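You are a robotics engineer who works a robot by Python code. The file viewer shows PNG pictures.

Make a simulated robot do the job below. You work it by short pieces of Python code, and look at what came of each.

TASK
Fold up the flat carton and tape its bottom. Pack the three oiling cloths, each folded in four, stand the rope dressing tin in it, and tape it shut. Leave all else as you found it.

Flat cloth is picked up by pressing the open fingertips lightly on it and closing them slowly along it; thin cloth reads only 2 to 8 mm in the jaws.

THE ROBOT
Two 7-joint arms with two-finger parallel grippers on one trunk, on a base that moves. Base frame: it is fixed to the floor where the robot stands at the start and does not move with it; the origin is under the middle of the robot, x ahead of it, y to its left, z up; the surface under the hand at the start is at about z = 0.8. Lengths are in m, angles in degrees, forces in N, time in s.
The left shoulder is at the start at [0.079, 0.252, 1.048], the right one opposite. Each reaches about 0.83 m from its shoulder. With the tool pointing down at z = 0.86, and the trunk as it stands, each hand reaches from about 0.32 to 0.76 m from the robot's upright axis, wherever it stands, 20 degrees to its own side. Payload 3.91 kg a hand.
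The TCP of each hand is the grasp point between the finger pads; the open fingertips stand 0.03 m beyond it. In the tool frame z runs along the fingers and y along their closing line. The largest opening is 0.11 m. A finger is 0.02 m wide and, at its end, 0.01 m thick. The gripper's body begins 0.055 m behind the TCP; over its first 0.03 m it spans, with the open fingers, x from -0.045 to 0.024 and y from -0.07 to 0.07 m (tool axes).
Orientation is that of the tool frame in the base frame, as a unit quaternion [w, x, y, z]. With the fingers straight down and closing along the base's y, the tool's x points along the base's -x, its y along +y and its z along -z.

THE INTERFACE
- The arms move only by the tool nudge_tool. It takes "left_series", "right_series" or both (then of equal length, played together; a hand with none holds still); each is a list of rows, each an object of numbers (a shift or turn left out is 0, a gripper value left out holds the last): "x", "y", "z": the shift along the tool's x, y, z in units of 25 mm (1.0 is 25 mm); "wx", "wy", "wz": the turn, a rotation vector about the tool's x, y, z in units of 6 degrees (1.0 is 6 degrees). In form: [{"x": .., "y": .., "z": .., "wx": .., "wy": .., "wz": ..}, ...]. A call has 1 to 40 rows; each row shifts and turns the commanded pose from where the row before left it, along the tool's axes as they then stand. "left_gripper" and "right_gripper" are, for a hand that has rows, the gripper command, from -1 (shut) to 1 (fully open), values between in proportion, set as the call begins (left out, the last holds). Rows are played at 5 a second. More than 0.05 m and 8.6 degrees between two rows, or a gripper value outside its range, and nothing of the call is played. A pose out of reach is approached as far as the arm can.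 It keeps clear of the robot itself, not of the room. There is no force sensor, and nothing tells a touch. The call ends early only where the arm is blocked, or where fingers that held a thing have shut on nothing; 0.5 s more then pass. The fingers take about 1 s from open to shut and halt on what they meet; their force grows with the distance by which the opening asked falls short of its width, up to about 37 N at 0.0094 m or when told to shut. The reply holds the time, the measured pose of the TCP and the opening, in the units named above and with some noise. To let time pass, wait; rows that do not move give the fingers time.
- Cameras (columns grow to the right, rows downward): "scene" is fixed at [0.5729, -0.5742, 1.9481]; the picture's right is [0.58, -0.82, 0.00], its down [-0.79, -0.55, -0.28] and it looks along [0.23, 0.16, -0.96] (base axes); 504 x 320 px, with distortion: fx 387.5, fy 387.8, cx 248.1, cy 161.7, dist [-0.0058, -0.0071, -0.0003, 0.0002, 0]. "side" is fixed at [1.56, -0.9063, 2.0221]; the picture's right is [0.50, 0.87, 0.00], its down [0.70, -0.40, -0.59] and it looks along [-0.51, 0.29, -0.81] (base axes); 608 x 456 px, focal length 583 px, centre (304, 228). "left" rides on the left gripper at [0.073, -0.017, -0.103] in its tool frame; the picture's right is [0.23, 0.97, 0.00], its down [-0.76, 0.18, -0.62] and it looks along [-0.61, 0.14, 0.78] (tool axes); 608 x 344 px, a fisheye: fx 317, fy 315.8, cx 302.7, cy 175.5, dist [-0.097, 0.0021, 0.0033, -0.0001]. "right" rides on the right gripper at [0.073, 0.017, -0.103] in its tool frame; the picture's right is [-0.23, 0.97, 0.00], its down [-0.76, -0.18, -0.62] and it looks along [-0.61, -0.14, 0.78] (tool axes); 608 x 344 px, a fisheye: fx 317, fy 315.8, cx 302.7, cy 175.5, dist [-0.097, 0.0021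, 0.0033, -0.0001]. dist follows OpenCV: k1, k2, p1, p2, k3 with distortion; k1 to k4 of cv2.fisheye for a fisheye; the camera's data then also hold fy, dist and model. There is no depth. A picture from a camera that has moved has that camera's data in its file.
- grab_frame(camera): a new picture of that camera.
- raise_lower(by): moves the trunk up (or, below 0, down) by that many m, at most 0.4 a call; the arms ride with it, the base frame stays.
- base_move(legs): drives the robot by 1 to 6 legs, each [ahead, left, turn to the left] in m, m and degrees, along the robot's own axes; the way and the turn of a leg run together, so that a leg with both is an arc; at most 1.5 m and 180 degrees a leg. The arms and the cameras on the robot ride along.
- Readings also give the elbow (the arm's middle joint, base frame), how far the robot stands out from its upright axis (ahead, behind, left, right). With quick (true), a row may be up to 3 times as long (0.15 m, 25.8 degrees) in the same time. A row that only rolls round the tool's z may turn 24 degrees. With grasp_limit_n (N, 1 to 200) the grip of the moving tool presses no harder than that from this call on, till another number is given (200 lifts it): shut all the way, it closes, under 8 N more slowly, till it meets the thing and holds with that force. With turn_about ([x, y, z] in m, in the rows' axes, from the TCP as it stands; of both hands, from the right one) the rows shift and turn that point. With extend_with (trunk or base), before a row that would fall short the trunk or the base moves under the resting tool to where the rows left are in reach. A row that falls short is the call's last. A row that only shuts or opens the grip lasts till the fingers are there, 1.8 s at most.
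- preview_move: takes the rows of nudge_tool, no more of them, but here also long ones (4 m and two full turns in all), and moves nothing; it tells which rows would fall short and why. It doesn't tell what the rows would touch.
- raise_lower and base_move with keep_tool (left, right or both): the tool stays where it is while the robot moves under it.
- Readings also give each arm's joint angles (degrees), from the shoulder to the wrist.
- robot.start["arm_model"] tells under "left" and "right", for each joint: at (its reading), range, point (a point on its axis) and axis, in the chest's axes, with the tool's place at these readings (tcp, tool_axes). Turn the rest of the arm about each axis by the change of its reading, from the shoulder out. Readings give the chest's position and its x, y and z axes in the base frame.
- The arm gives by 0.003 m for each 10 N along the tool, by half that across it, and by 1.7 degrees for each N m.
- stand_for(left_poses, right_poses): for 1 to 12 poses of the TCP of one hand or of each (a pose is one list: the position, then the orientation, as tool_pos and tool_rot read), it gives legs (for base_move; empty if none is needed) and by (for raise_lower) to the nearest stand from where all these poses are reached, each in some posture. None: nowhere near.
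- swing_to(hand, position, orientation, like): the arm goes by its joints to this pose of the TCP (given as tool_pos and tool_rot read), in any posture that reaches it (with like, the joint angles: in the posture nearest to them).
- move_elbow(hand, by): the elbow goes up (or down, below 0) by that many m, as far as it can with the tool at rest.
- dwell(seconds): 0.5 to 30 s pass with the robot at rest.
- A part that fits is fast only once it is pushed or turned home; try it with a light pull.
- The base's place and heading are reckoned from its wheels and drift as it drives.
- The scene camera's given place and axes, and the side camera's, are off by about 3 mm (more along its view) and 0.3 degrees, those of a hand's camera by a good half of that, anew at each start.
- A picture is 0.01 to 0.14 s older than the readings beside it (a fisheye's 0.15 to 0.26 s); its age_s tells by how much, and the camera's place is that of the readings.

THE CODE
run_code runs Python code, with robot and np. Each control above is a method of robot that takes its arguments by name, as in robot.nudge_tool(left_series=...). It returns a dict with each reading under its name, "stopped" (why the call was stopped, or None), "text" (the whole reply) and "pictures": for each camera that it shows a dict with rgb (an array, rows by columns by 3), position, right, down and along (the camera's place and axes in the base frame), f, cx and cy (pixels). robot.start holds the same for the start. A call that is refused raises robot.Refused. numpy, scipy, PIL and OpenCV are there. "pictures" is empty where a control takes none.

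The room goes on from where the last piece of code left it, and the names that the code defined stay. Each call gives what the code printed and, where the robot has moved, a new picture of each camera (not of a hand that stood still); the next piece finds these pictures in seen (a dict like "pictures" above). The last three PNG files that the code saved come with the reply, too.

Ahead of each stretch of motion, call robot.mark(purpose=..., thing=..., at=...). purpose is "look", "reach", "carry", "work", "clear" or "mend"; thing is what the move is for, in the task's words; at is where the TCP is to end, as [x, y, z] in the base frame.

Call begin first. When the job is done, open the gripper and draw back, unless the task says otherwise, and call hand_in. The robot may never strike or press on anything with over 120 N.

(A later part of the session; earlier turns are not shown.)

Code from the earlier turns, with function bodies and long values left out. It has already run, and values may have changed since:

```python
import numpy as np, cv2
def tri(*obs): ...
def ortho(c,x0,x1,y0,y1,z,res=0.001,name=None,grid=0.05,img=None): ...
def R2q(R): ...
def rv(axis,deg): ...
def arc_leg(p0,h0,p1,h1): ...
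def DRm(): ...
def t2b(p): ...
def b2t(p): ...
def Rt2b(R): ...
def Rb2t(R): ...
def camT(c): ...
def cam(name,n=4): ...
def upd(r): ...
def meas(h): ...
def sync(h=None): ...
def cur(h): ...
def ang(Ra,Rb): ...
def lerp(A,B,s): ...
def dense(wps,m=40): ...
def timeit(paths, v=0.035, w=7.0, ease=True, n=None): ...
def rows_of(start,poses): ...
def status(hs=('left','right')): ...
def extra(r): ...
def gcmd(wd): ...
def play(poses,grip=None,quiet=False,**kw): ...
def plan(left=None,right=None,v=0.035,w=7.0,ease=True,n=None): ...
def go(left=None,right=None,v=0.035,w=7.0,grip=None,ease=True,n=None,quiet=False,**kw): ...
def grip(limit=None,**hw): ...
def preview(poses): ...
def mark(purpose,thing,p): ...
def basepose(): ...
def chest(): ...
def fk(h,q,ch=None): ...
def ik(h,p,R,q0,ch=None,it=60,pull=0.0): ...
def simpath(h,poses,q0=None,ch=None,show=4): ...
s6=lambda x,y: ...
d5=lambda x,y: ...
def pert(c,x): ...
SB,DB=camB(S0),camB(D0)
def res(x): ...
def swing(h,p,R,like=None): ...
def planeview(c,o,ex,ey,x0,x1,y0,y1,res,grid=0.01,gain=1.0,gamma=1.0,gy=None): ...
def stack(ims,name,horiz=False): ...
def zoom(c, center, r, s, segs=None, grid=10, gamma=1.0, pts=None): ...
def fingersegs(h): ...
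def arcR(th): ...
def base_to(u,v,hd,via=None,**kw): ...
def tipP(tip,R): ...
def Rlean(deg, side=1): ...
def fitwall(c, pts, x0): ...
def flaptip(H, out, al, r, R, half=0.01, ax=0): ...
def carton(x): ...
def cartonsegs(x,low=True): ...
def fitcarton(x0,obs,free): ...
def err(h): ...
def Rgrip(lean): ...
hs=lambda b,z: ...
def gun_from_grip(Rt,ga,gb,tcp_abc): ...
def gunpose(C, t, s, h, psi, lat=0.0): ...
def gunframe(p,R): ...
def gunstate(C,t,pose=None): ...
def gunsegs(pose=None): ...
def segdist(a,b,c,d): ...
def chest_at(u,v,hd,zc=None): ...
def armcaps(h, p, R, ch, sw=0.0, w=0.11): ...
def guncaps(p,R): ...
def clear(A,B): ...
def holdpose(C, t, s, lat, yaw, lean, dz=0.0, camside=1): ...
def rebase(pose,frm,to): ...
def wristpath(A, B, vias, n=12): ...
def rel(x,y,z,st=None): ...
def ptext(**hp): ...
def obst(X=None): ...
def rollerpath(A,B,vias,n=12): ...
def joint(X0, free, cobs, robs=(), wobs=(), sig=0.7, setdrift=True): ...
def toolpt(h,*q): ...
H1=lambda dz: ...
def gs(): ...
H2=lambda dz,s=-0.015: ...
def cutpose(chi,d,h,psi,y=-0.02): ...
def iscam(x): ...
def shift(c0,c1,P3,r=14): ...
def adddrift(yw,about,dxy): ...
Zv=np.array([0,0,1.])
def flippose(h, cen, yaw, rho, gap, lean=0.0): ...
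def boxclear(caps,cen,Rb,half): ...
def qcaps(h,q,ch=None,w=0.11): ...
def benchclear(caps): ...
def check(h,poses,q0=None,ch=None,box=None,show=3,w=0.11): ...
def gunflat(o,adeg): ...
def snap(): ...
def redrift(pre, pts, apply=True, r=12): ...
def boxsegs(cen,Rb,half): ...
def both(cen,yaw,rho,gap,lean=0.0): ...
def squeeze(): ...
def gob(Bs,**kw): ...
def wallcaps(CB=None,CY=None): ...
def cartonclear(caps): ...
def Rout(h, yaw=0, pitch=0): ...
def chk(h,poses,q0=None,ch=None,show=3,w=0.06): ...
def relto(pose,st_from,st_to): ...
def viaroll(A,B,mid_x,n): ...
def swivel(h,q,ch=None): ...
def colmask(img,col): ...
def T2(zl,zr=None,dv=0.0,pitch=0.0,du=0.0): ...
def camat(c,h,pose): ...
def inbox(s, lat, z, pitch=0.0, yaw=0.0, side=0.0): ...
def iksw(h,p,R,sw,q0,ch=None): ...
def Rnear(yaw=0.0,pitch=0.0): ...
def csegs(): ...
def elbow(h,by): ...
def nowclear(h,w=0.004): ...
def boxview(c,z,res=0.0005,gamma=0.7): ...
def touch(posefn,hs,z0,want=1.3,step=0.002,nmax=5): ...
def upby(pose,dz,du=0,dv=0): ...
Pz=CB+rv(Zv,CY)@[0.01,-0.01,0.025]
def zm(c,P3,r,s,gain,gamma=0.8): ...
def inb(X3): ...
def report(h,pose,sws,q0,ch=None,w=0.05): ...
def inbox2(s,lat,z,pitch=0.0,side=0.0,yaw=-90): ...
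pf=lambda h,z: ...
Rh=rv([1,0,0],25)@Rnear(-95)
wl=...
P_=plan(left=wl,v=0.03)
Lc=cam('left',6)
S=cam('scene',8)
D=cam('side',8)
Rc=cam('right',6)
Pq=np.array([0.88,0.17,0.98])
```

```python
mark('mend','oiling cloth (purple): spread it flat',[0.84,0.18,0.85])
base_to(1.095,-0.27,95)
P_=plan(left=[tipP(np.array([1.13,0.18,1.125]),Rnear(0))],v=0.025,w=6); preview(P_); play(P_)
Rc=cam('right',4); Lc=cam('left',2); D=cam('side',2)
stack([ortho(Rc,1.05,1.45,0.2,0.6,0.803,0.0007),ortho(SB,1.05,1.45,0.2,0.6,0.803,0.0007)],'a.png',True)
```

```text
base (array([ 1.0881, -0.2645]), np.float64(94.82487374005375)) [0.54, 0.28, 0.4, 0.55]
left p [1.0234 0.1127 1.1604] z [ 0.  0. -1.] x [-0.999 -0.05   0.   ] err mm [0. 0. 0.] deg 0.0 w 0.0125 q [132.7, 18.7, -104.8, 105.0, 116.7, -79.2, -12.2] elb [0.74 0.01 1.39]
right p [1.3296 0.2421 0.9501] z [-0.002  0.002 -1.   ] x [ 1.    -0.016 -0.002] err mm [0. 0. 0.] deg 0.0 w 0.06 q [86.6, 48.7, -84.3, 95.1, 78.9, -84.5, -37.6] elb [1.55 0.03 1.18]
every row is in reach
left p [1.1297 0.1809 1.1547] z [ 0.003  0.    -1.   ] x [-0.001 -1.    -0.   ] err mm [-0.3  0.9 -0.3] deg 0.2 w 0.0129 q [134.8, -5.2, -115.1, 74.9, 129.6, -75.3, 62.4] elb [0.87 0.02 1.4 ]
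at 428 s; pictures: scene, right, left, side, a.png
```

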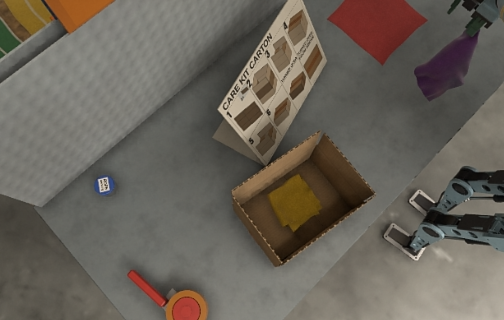

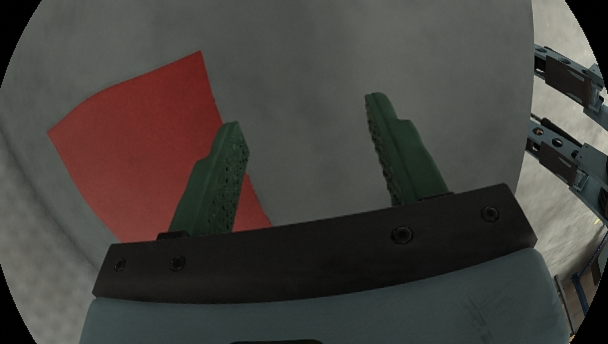

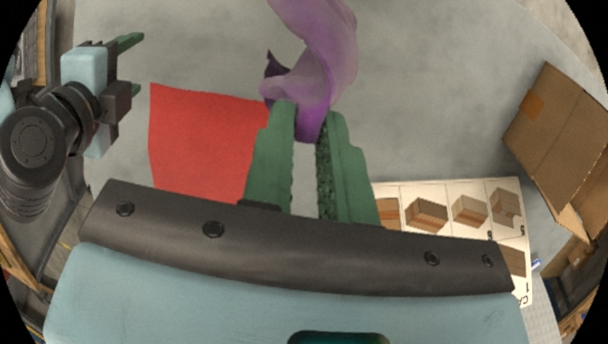

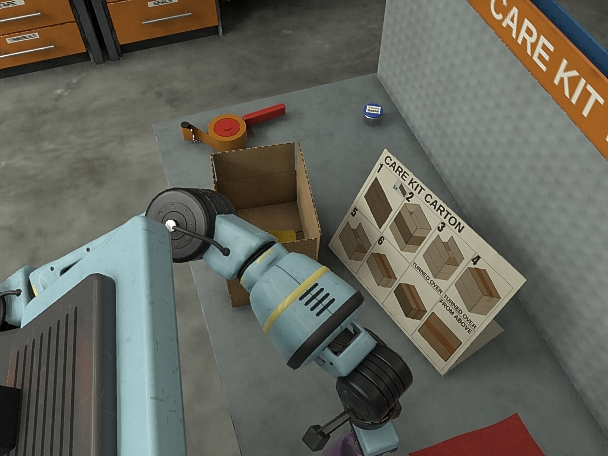

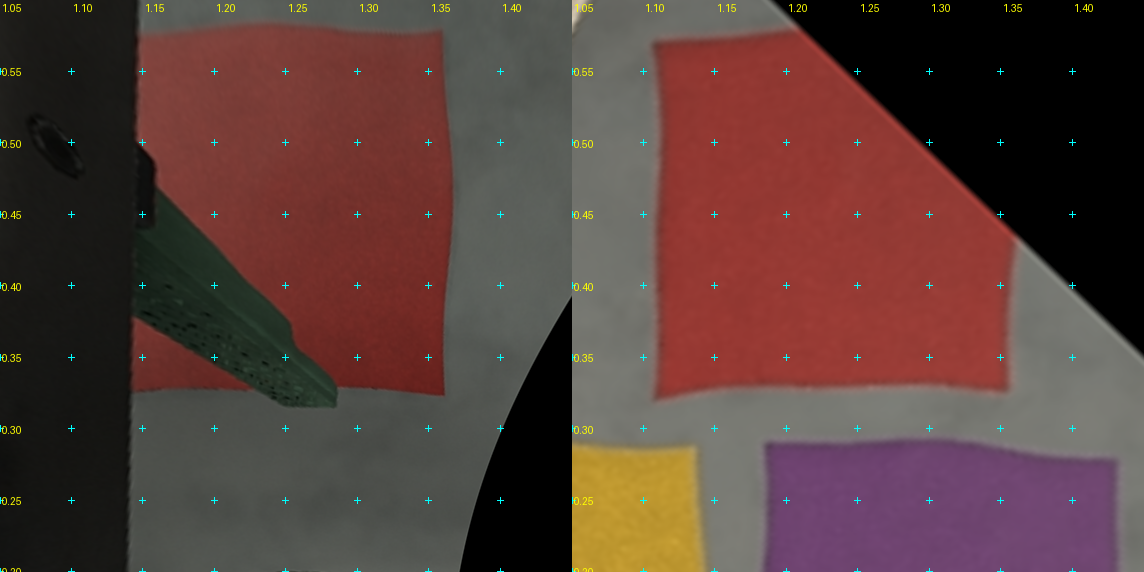

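```python
adddrift(0,(1.2,0.3),(-0.004,0.002))
Rd=Rnear(22); A=np.array([1.15,0.235,0.80]); B=np.array([0.875,0.095,0.80])
wl=[tipP(A+[0,0,0.315],Rd)]+[tipP(A+(B-A)*k+[0,0,z],Rd) for k,z in((0.12,0.27),(0.38,0.19),(0.66,0.105),(0.88,0.045),(1.0,0.025))]
P_=plan(left=wl,v=0.02,w=6); chk('left',P_['left'],w=0.012,show=5); preview(P_)
```

```text
l 0 [ 130.   -5. -109.   72.  123.  -80.   67.] card 0.412 bench 0.324 (np.float64(0.31), 'N', 0) elb [0.87 0.03 1.38] 
l 5 [117.  -6. -99.  63. 107. -87.  84.] card 0.370 bench 0.287 (np.float64(0.269), 'N', 0) elb [0.87 0.06 1.31] 
l 10 [ 110.    8. -100.   84.   98.  -82.   92.] card 0.340 bench 0.215 (np.float64(0.204), 'N', 0) elb [0.79 0.06 1.28] 
l 15 [ 102.   19. -102.   98.   87.  -78.   96.] card 0.316 bench 0.145 (np.float64(0.137), 'N', 0) elb [0.72 0.05 1.23] 
l 20 [  92.   31. -101.  106.   76.  -77.   95.] card 0.303 bench 0.077 (np.float64(0.078), 'N', 1) elb [0.66 0.01 1.18] 
l 25 [ 81.  42. -99. 111.  66. -75.  90.] card 0.289 bench 0.025 (np.float64(0.021), 'N', 2) elb [ 0.61 -0.04  1.14] 
every row is in reach
at 428 s; pictures: scene, side
```

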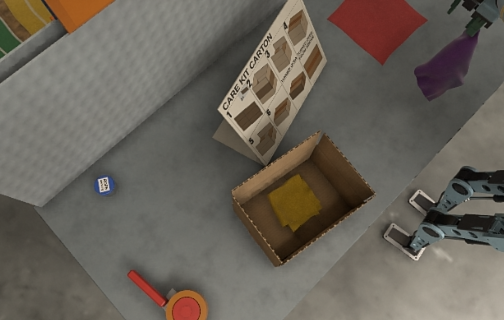

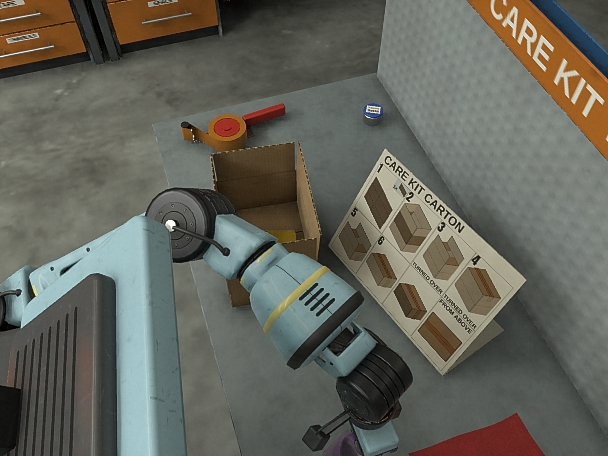

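```python
A=np.array([1.16,0.24,0.80]); B=np.array([0.892,0.10,0.80])
wl=[tipP(A+[0,0,0.315],Rd)]+[tipP(A+(B-A)*k+[0,0,z],Rd) for k,z in((0.12,0.27),(0.38,0.19),(0.66,0.105),(0.88,0.045),(1.0,0.025))]
P_=plan(left=wl,v=0.02,w=6); preview(P_); play(P_); nowclear('left')
Lc=cam('left',4); S=cam('scene',6); D=cam('side',6); Rc=cam('right',4)
stack([ortho(c,0.80,1.25,-0.02,0.38,0.805,0.0007) for c in(S,D)],'a.png',True)
stack([zoom(Lc,(304,172),(304,172),2,None,50,0.7)],'b.png')
```

```text
every row is in reach
left p [0.8921 0.1001 0.8548] z [-0.003 -0.001 -1.   ] x [ 0.374 -0.927 -0.   ] err mm [ 0.1  0.1 -0.2] deg 0.2 w 0.0125 q [90.0, 37.6, -109.3, 109.6, 70.2, -68.6, 94.4] elb [ 0.63 -0.01  1.17]
sw 9 clear [0.05, 0.038, 0.149, 0.117, 0.201]
at 434 s; pictures: scene, left, side, a.png, b.png
```

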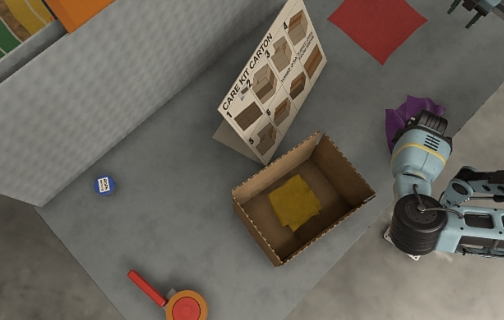

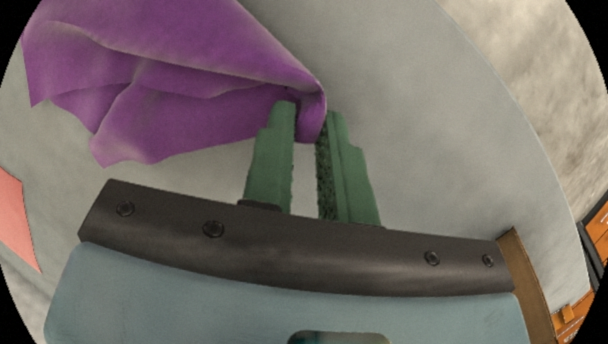

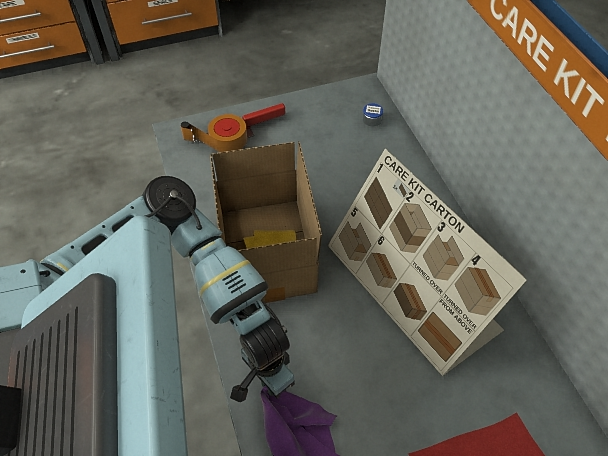

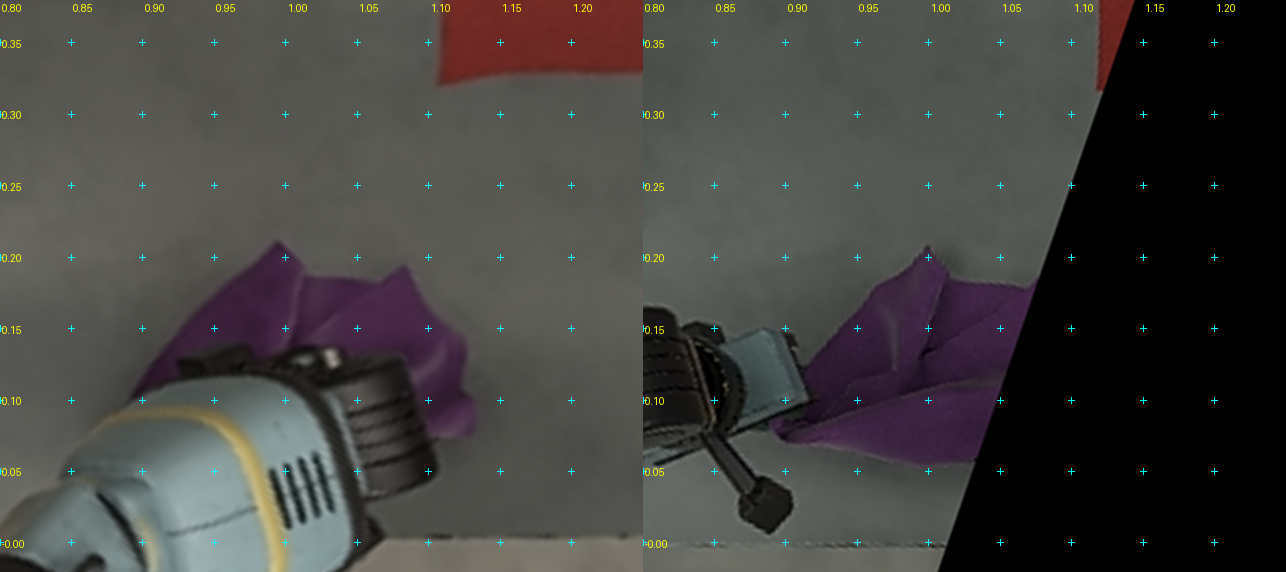

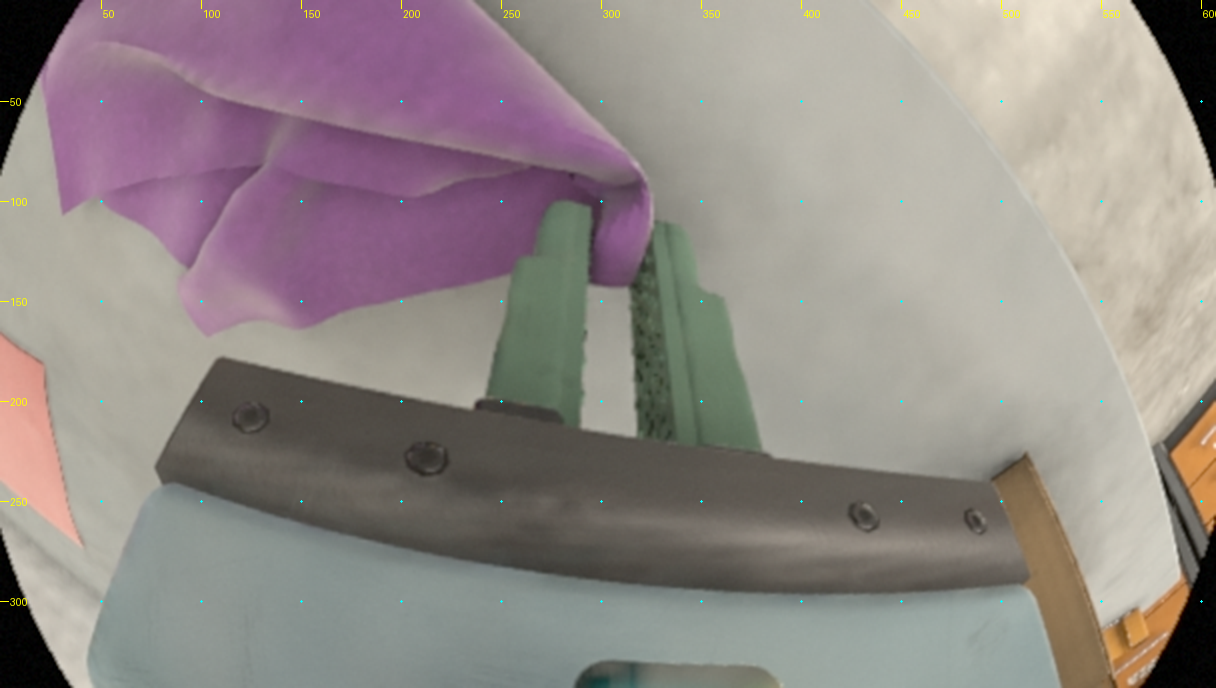

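```python
mark('mend','oiling cloth (purple): take a second corner',[1.08,0.19,0.833])
P_=plan(right=[tipP(np.array([1.12,0.15,0.92]),Rout('right'))],v=0.03); preview(P_); play(P_)
Lc=cam('left',6); S=cam('scene',6); D=cam('side',6); Rc=cam('right',6)
def orth2(c,x0,x1,y0,y1,z,res,gain=1.3,gamma=0.7,grid=0.02): return planeview(c,[0,0,z],[1,0,0],[0,1,0],x0,x1,y0,y1,res,grid,gain,gamma)
stack([orth2(Rc,0.86,1.18,0.02,0.25,0.808,0.0004),orth2(Lc,0.86,1.18,0.02,0.25,0.808,0.0004,1.0)],'a.png',True)
stack([zoom(Rc,(304,130),(200,130),3,None,20,0.55)],'b.png')
```

```text
every row is in reach
right p [1.119  0.1499 0.9503] z [ 0.002 -0.002 -1.   ] x [1.    0.002 0.002] err mm [-1.  -0.1  0.3] deg 0.2 w 0.06 q [85.2, 24.4, -86.0, 103.7, 73.8, -90.6, -6.4] elb [1.42 0.09 1.15]
at 437 s; pictures: scene, right, side, a.png, b.png
```

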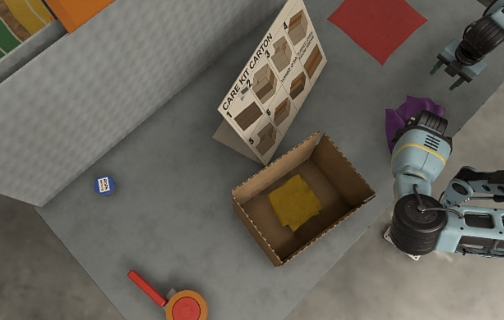

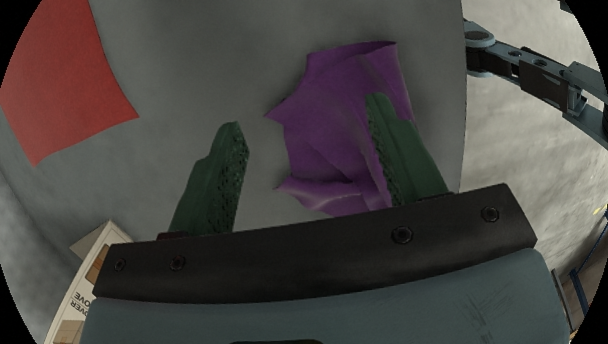

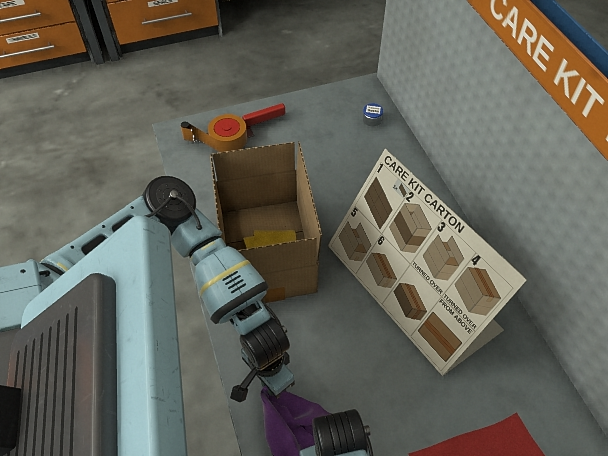

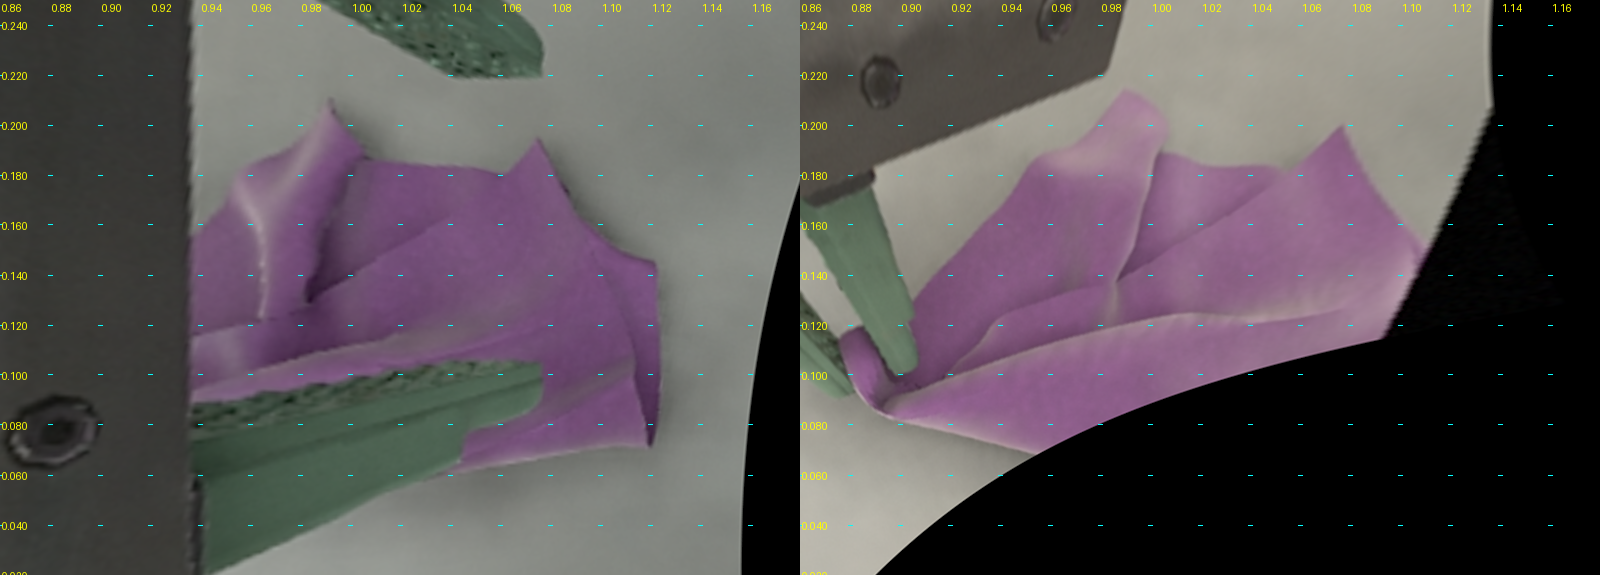

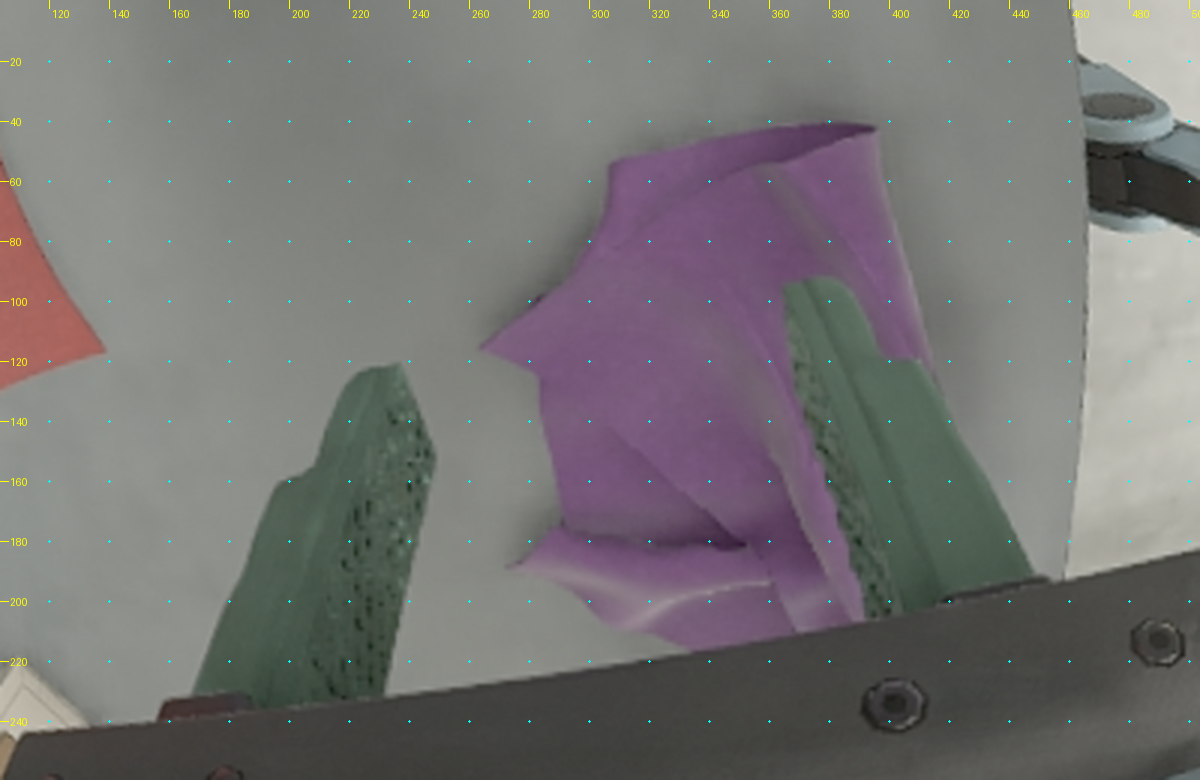

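```python
print(tri((Rc,(263.5,115.5)),(Lc,(30.5,107))))
PA=np.array([1.0725,0.183,0.80]); RA=Rout('right',-14,-3)
pf=lambda h,z:tipP(PA+[0,0,z],RA)
P_=plan(right=[pf('right',0.04),pf('right',0.0065)],v=0.025); preview(P_)
if play(P_,{'right':0.042},quiet=True):
    print(err('right')); zc=touch(pf,('right',),{'right':0.0065},want=1.8)
Rc=cam('right',6); stack([zoom(Rc,(304,110),(200,110),3,None,20,0.55)],'b.png')
```

```text
(array([1.0754, 0.1957, 0.8117]), np.float64(0.002319793826339676))
every row is in reach
[-0.8153  0.1158 -0.0589]
{'right': (0.0045, np.float64(1.44))}
at 439 s; pictures: scene, right, side, b.png
```

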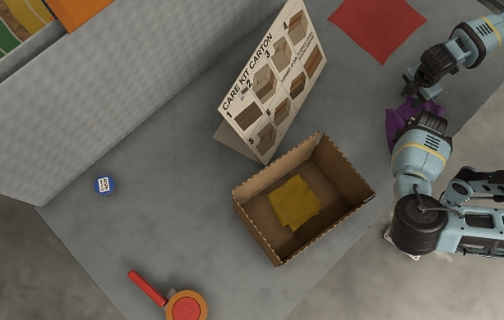

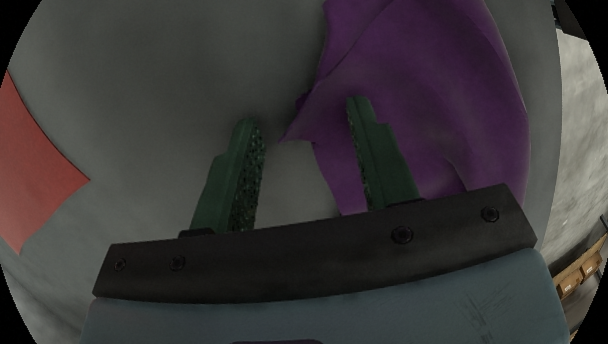

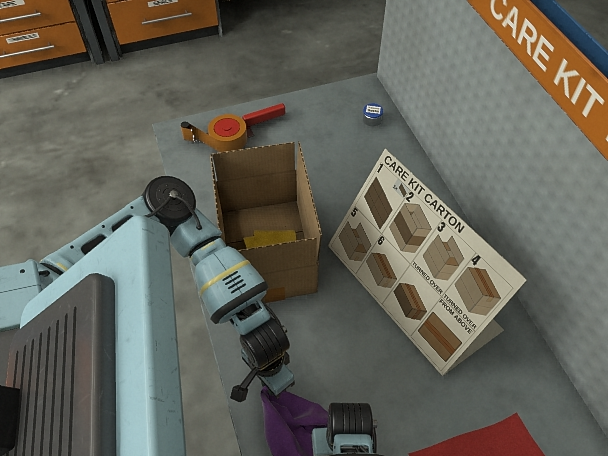

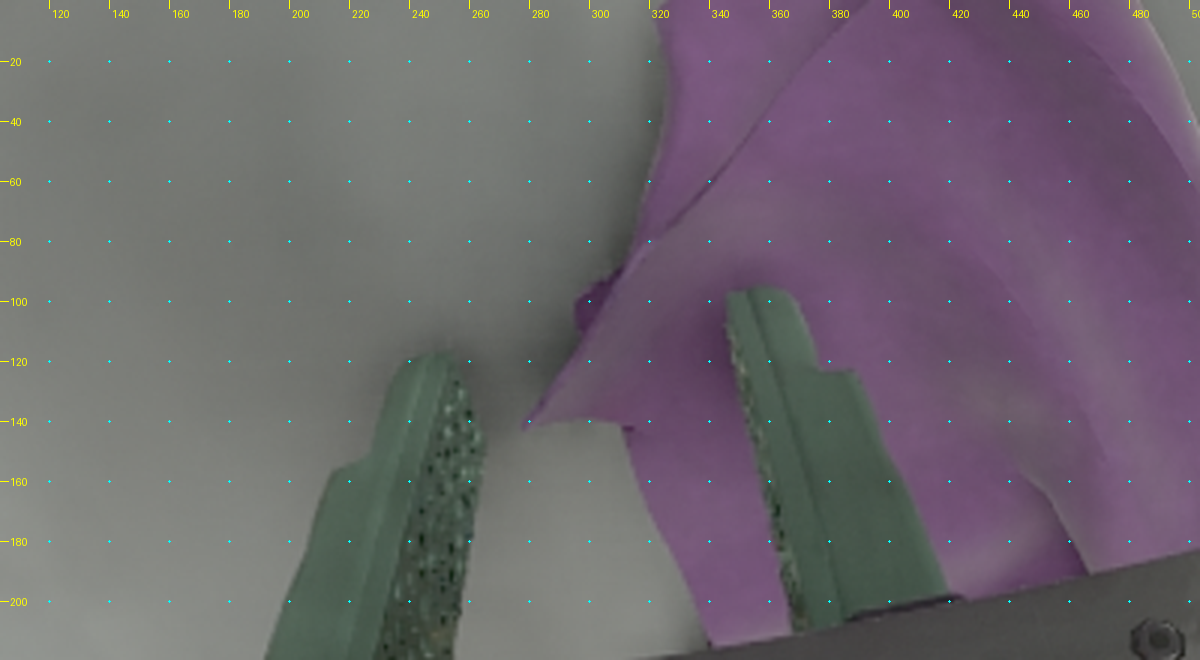

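```python
grip(7.5,right=0.0)
go(right=[tipP(PA+[0.008,-0.004,0.05],RA)],v=0.015)
Rc=cam('right',6); Lc=cam('left',6); stack([zoom(Rc,(304,110),(200,110),3,None,20,0.55),zoom(Lc,(200,110),(200,110),3,None,20,0.7)],'b.png')
```

```text
right p [1.0722 0.1846 0.8364] z [-0.014 -0.052 -0.999] x [ 0.971 -0.239 -0.001] err mm [-0.7  0.   1.9] deg 0.2 w 0.0019 q [75.9, 12.2, -88.9, 77.4, 68.4, -80.2, -4.6] elb [1.35 0.08 1.09]
right p [1.0807 0.1803 0.8803] z [-0.012 -0.052 -0.999] x [ 0.971 -0.24   0.001] err mm [-0.2 -0.2  0.3] deg 0.1 w 0.0019 q [79.8, 15.5, -87.7, 84.9, 71.4, -84.3, -1.3] elb [1.37 0.09 1.11]
at 443 s; pictures: scene, right, side, b.png
```

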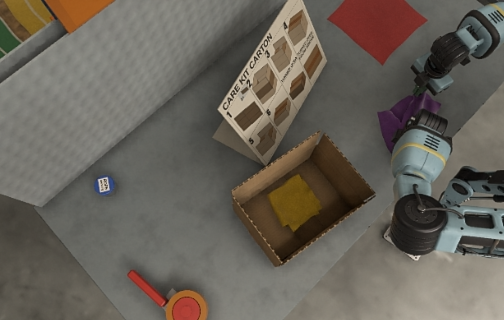

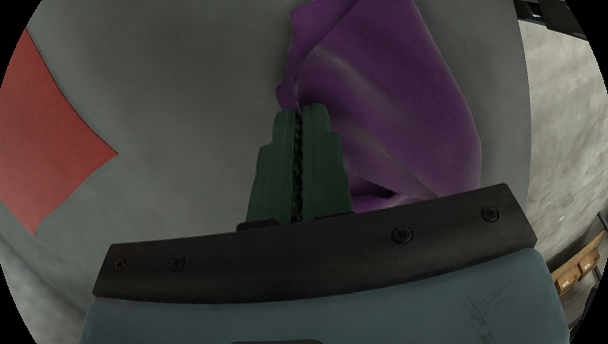

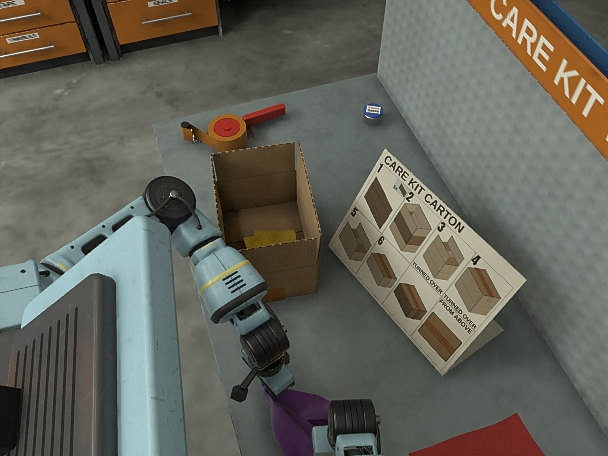

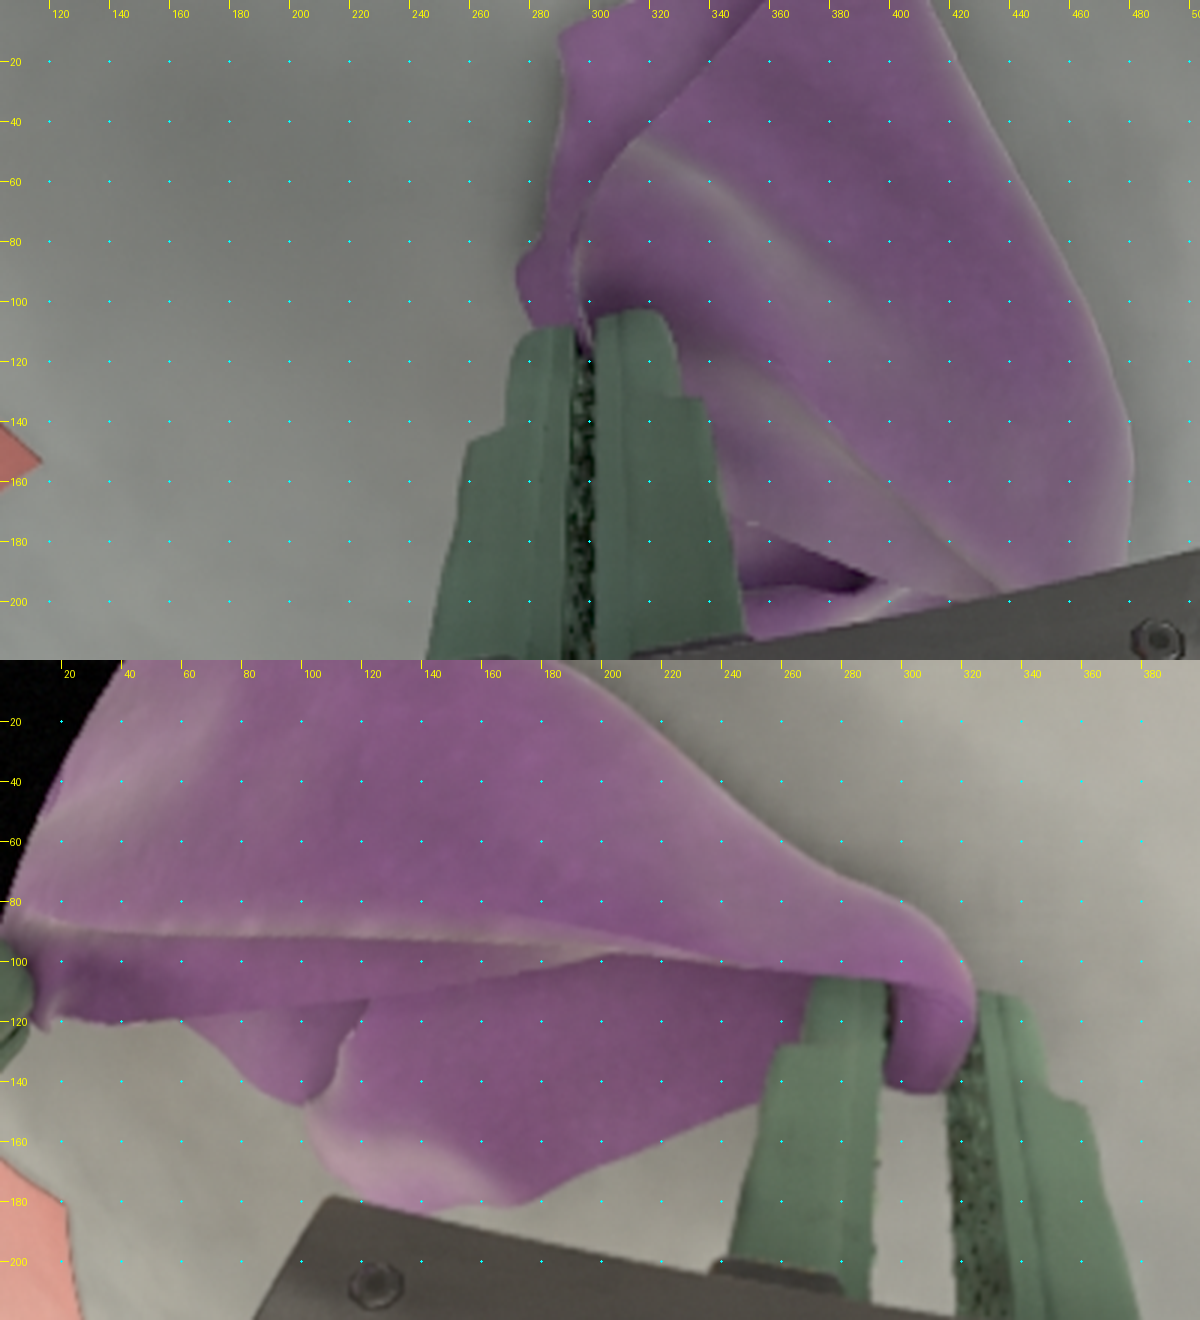

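```python
wl=[tipP(np.array([0.897,0.105,0.92]),Rnear(28)),tipP(np.array([0.905,0.11,1.085]),Rnear(45))]
wr=[tipP(np.array([1.088,0.165,0.93]),Rout('right',-18)),tipP(np.array([1.108,0.11,1.085]),Rout('right',-15))]
P_=plan(left=wl,right=wr,v=0.022); preview(P_); play(P_)
robot.dwell(seconds=0.8) if False else None
Rc=cam('right',2); Lc=cam('left',2); S=cam('scene',2); D=cam('side',2)
stack([zoom(Rc,(304,110),(260,110),2.4,None,20,0.55),zoom(Lc,(304,110),(300,110),2.1,None,20,0.7)],'b.png')
Pq=np.array([1.0,0.11,0.96])
stack([zm(S,Pq,65,6,1.5),zm(D,Pq,70,6,1.5)],'a.png',True)
```

```text
every row is in reach
left p [0.9044 0.1099 1.1146] z [-0.002  0.001 -1.   ] x [ 0.705 -0.709 -0.002] err mm [-0.6 -0.1 -0.4] deg 0.2 w 0.0125 q [115.3, 39.8, -92.7, 116.6, 100.9, -90.5, 116.4] elb [ 0.62 -0.02  1.3 ]
right p [1.108  0.1099 1.1155] z [ 0.004 -0.002 -1.   ] x [ 0.966 -0.258  0.004] err mm [-0.  -0.1  0.5] deg 0.3 w 0.0019 q [104.4, 22.9, -80.0, 111.6, 95.6, -99.5, 19.4] elb [1.41 0.1  1.25]
at 449 s; pictures: scene, right, left, side, b.png, a.png
```

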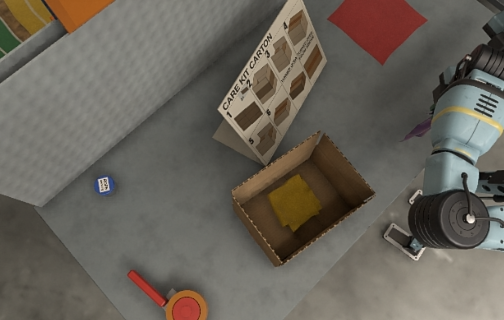

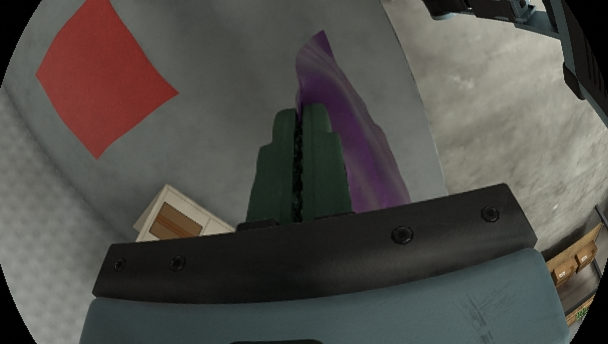

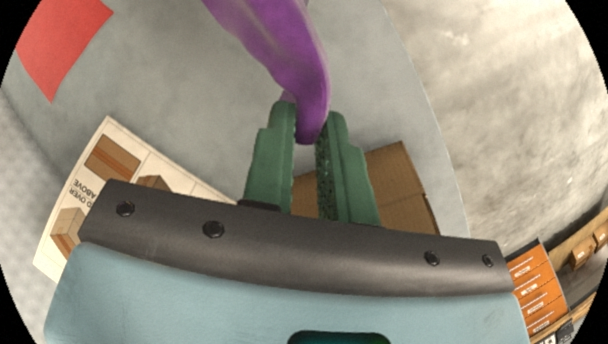

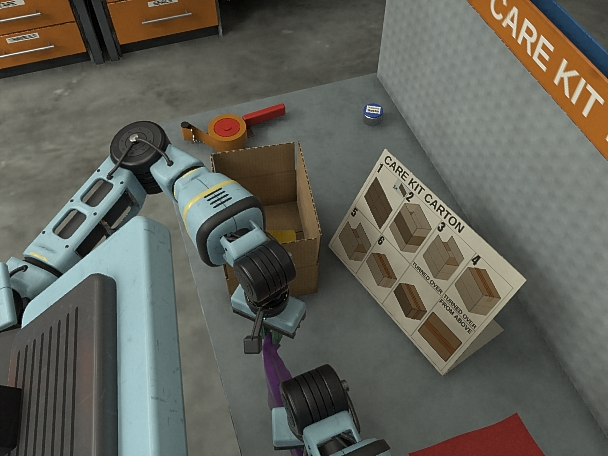

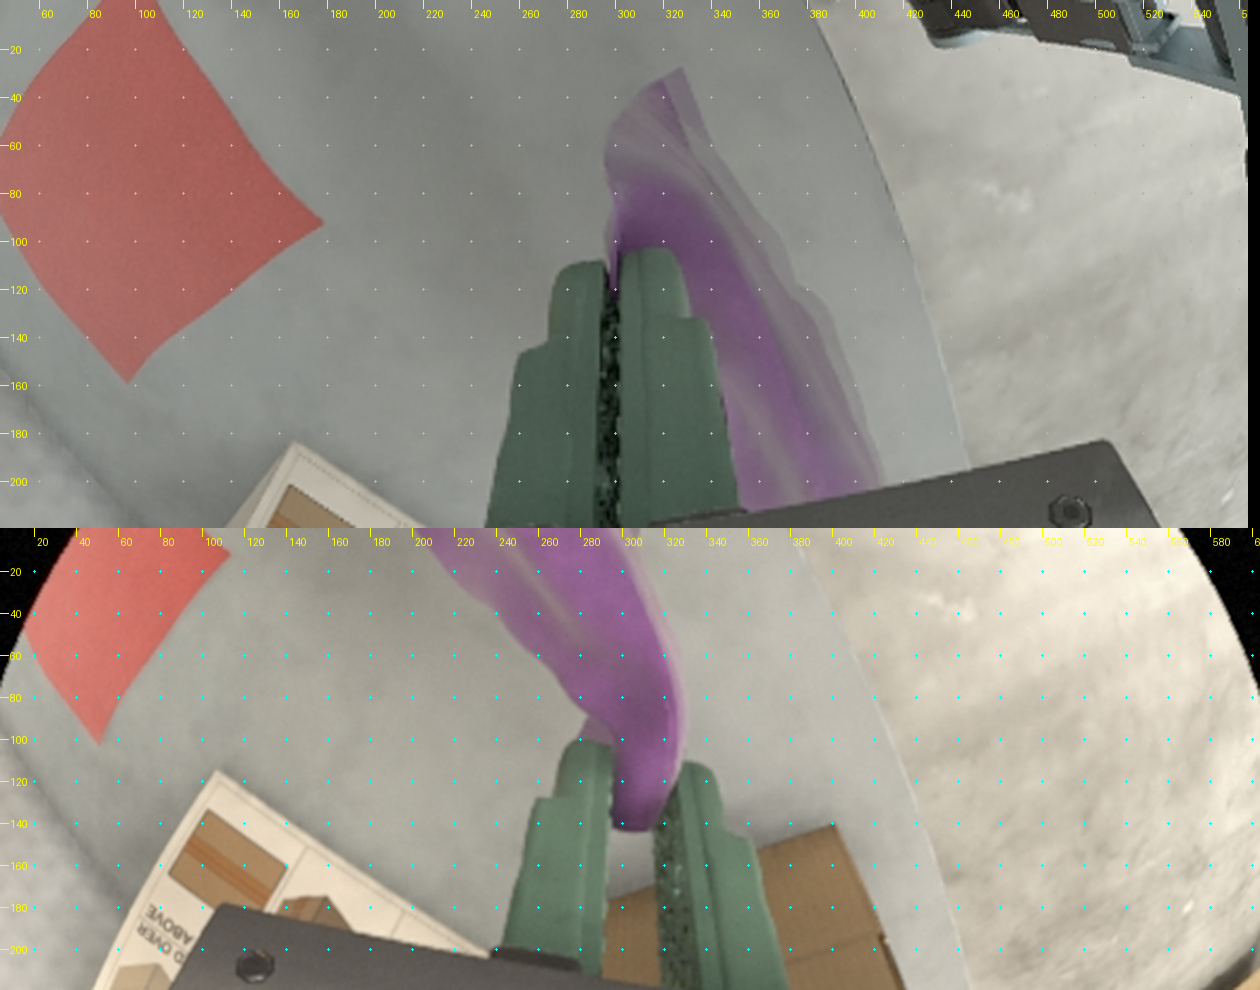

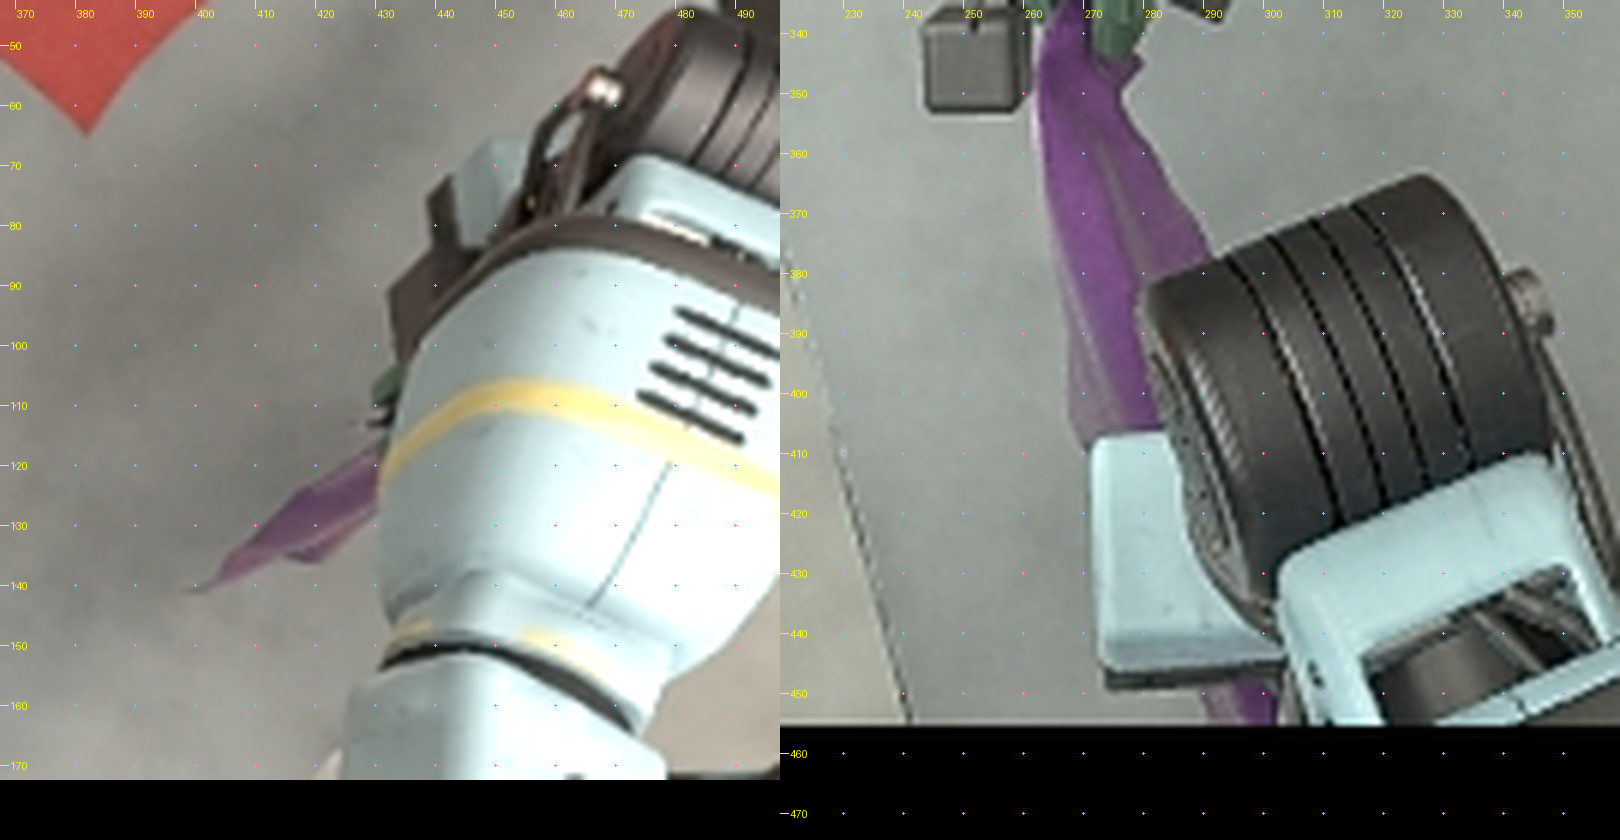

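```python
def pair(vc,z,sp=0.215,yaw=-12,pitch=20,uc=1.005):
    Y=rv(Zv,yaw); c=np.array([uc,vc,0.80+z]); Pp=Y@rv([1,0,0],pitch)
    return {'left':tipP(c-Y@[sp/2,0,0],Pp@Rnear(45)),'right':tipP(c+Y@[sp/2,0,0],Pp@Rout('right',-15))}
mark('mend','oiling cloth (purple): lay it flat',pair(0.088,0.022)['left'][0])
P_=plan(left=[pair(0.32,0.275)['left']],right=[pair(0.32,0.275)['right']],v=0.02,w=4); preview(P_); play(P_)
Bs=[pair(0.30,0.24),pair(0.235,0.172),pair(0.16,0.097),pair(0.11,0.047),pair(0.088,0.022)]
P_=plan(left=[b['left'] for b in Bs],right=[b['right'] for b in Bs],v=0.02); chk('left',P_['left'],show=6,w=0.012); preview(P_)
```

```text
every row is in reach
left p [0.8977 0.3325 1.1028] z [ 0.076  0.333 -0.94 ] x [ 0.55  -0.8   -0.239] err mm [-0.   0.2 -0.4] deg 0.4 w 0.0129 q [109.0, 26.4, -93.1, 76.6, 84.8, -74.3, 79.1] elb [0.69 0.03 1.27]
right p [1.1077 0.2877 1.103 ] z [ 0.069  0.336 -0.939] x [ 0.895 -0.436 -0.09 ] err mm [-0.3  0.  -0.2] deg 0.2 w 0.0019 q [105.7, 17.4, -87.0, 85.8, 72.7, -92.2, 9.3] elb [1.38 0.11 1.26]
l 0 [108.  27. -93.  78.  83. -74.  81.] card 0.205 bench 0.263 (np.float64(0.145), 'F', 4) elb [0.68 0.03 1.27] 
l 6 [ 98.  36. -93.  99.  70. -72.  94.] card 0.224 bench 0.176 (np.float64(0.108), 'R', 4) elb [0.64 0.   1.21] 
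l 12 [ 85.  42. -93. 113.  55. -71. 105.] card 0.252 bench 0.094 (np.float64(0.047), 'N', 2) elb [ 0.61 -0.03  1.16] 
l 18 [ 68.  45. -91. 120.  38. -72. 110.] card 0.300 bench 0.018 (np.float64(0.039), 'N', 2) elb [ 0.6  -0.08  1.09] 
every row is in reach
at 452 s; pictures: scene, right, left, side
```

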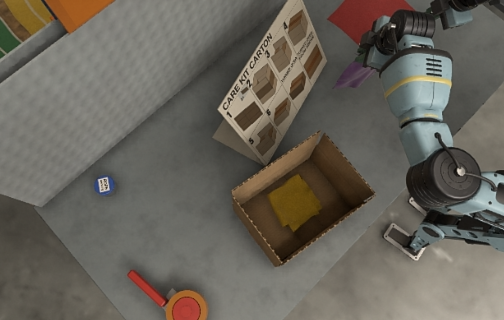

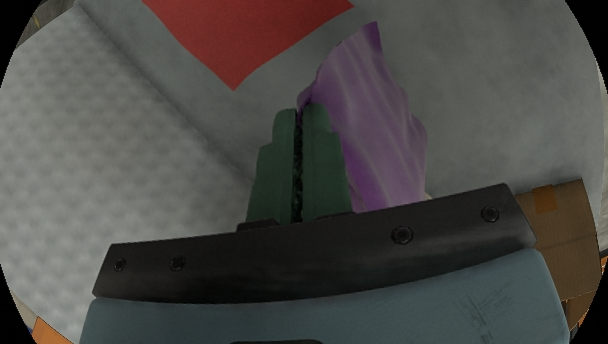

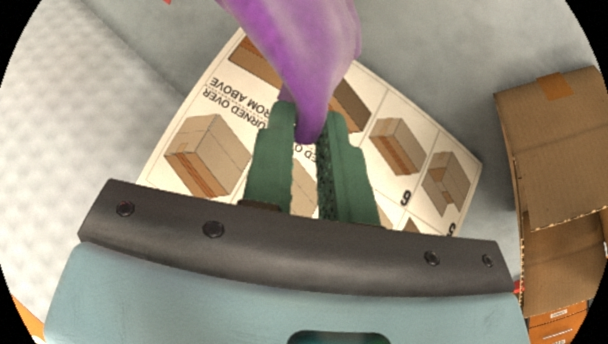

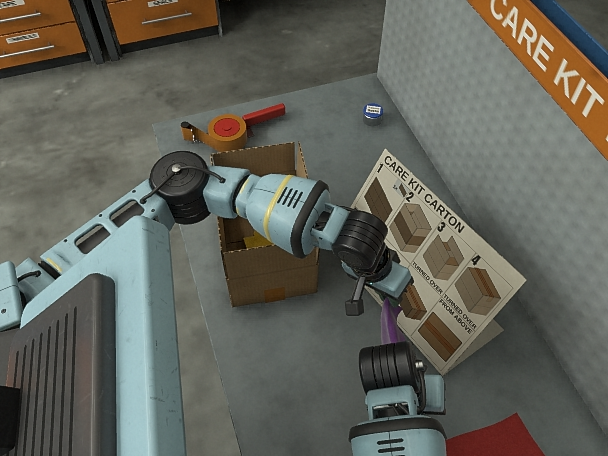

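```python
play(P_); nowclear('left')
Lc=cam('left',4); S=cam('scene',6); D=cam('side',6); Rc=cam('right',4)
stack([orth2(c,0.83,1.19,0.0,0.36,0.805,0.0005) for c in(S,D)],'a.png',True)
```

```text
left p [0.898  0.0998 0.8502] z [ 0.069  0.338 -0.939] x [ 0.552 -0.797 -0.246] err mm [ 0.3 -0.5  0. ] deg 0.3 w 0.0129 q [83.9, 42.9, -109.5, 120.2, 39.6, -64.3, 120.8] elb [ 0.61 -0.04  1.14]
right p [1.1074 0.0554 0.8503] z [ 0.076  0.333 -0.94 ] x [ 0.897 -0.435 -0.082] err mm [-0.7 -0.2  0.1] deg 0.5 w 0.0019 q [80.2, 16.5, -109.2, 116.8, 42.3, -90.4, 50.5] elb [1.38 0.08 1.1 ]
sw 6 clear [0.052, 0.037, 0.151, 0.125, 0.208]
at 459 s; pictures: scene, right, left, side, a.png
```

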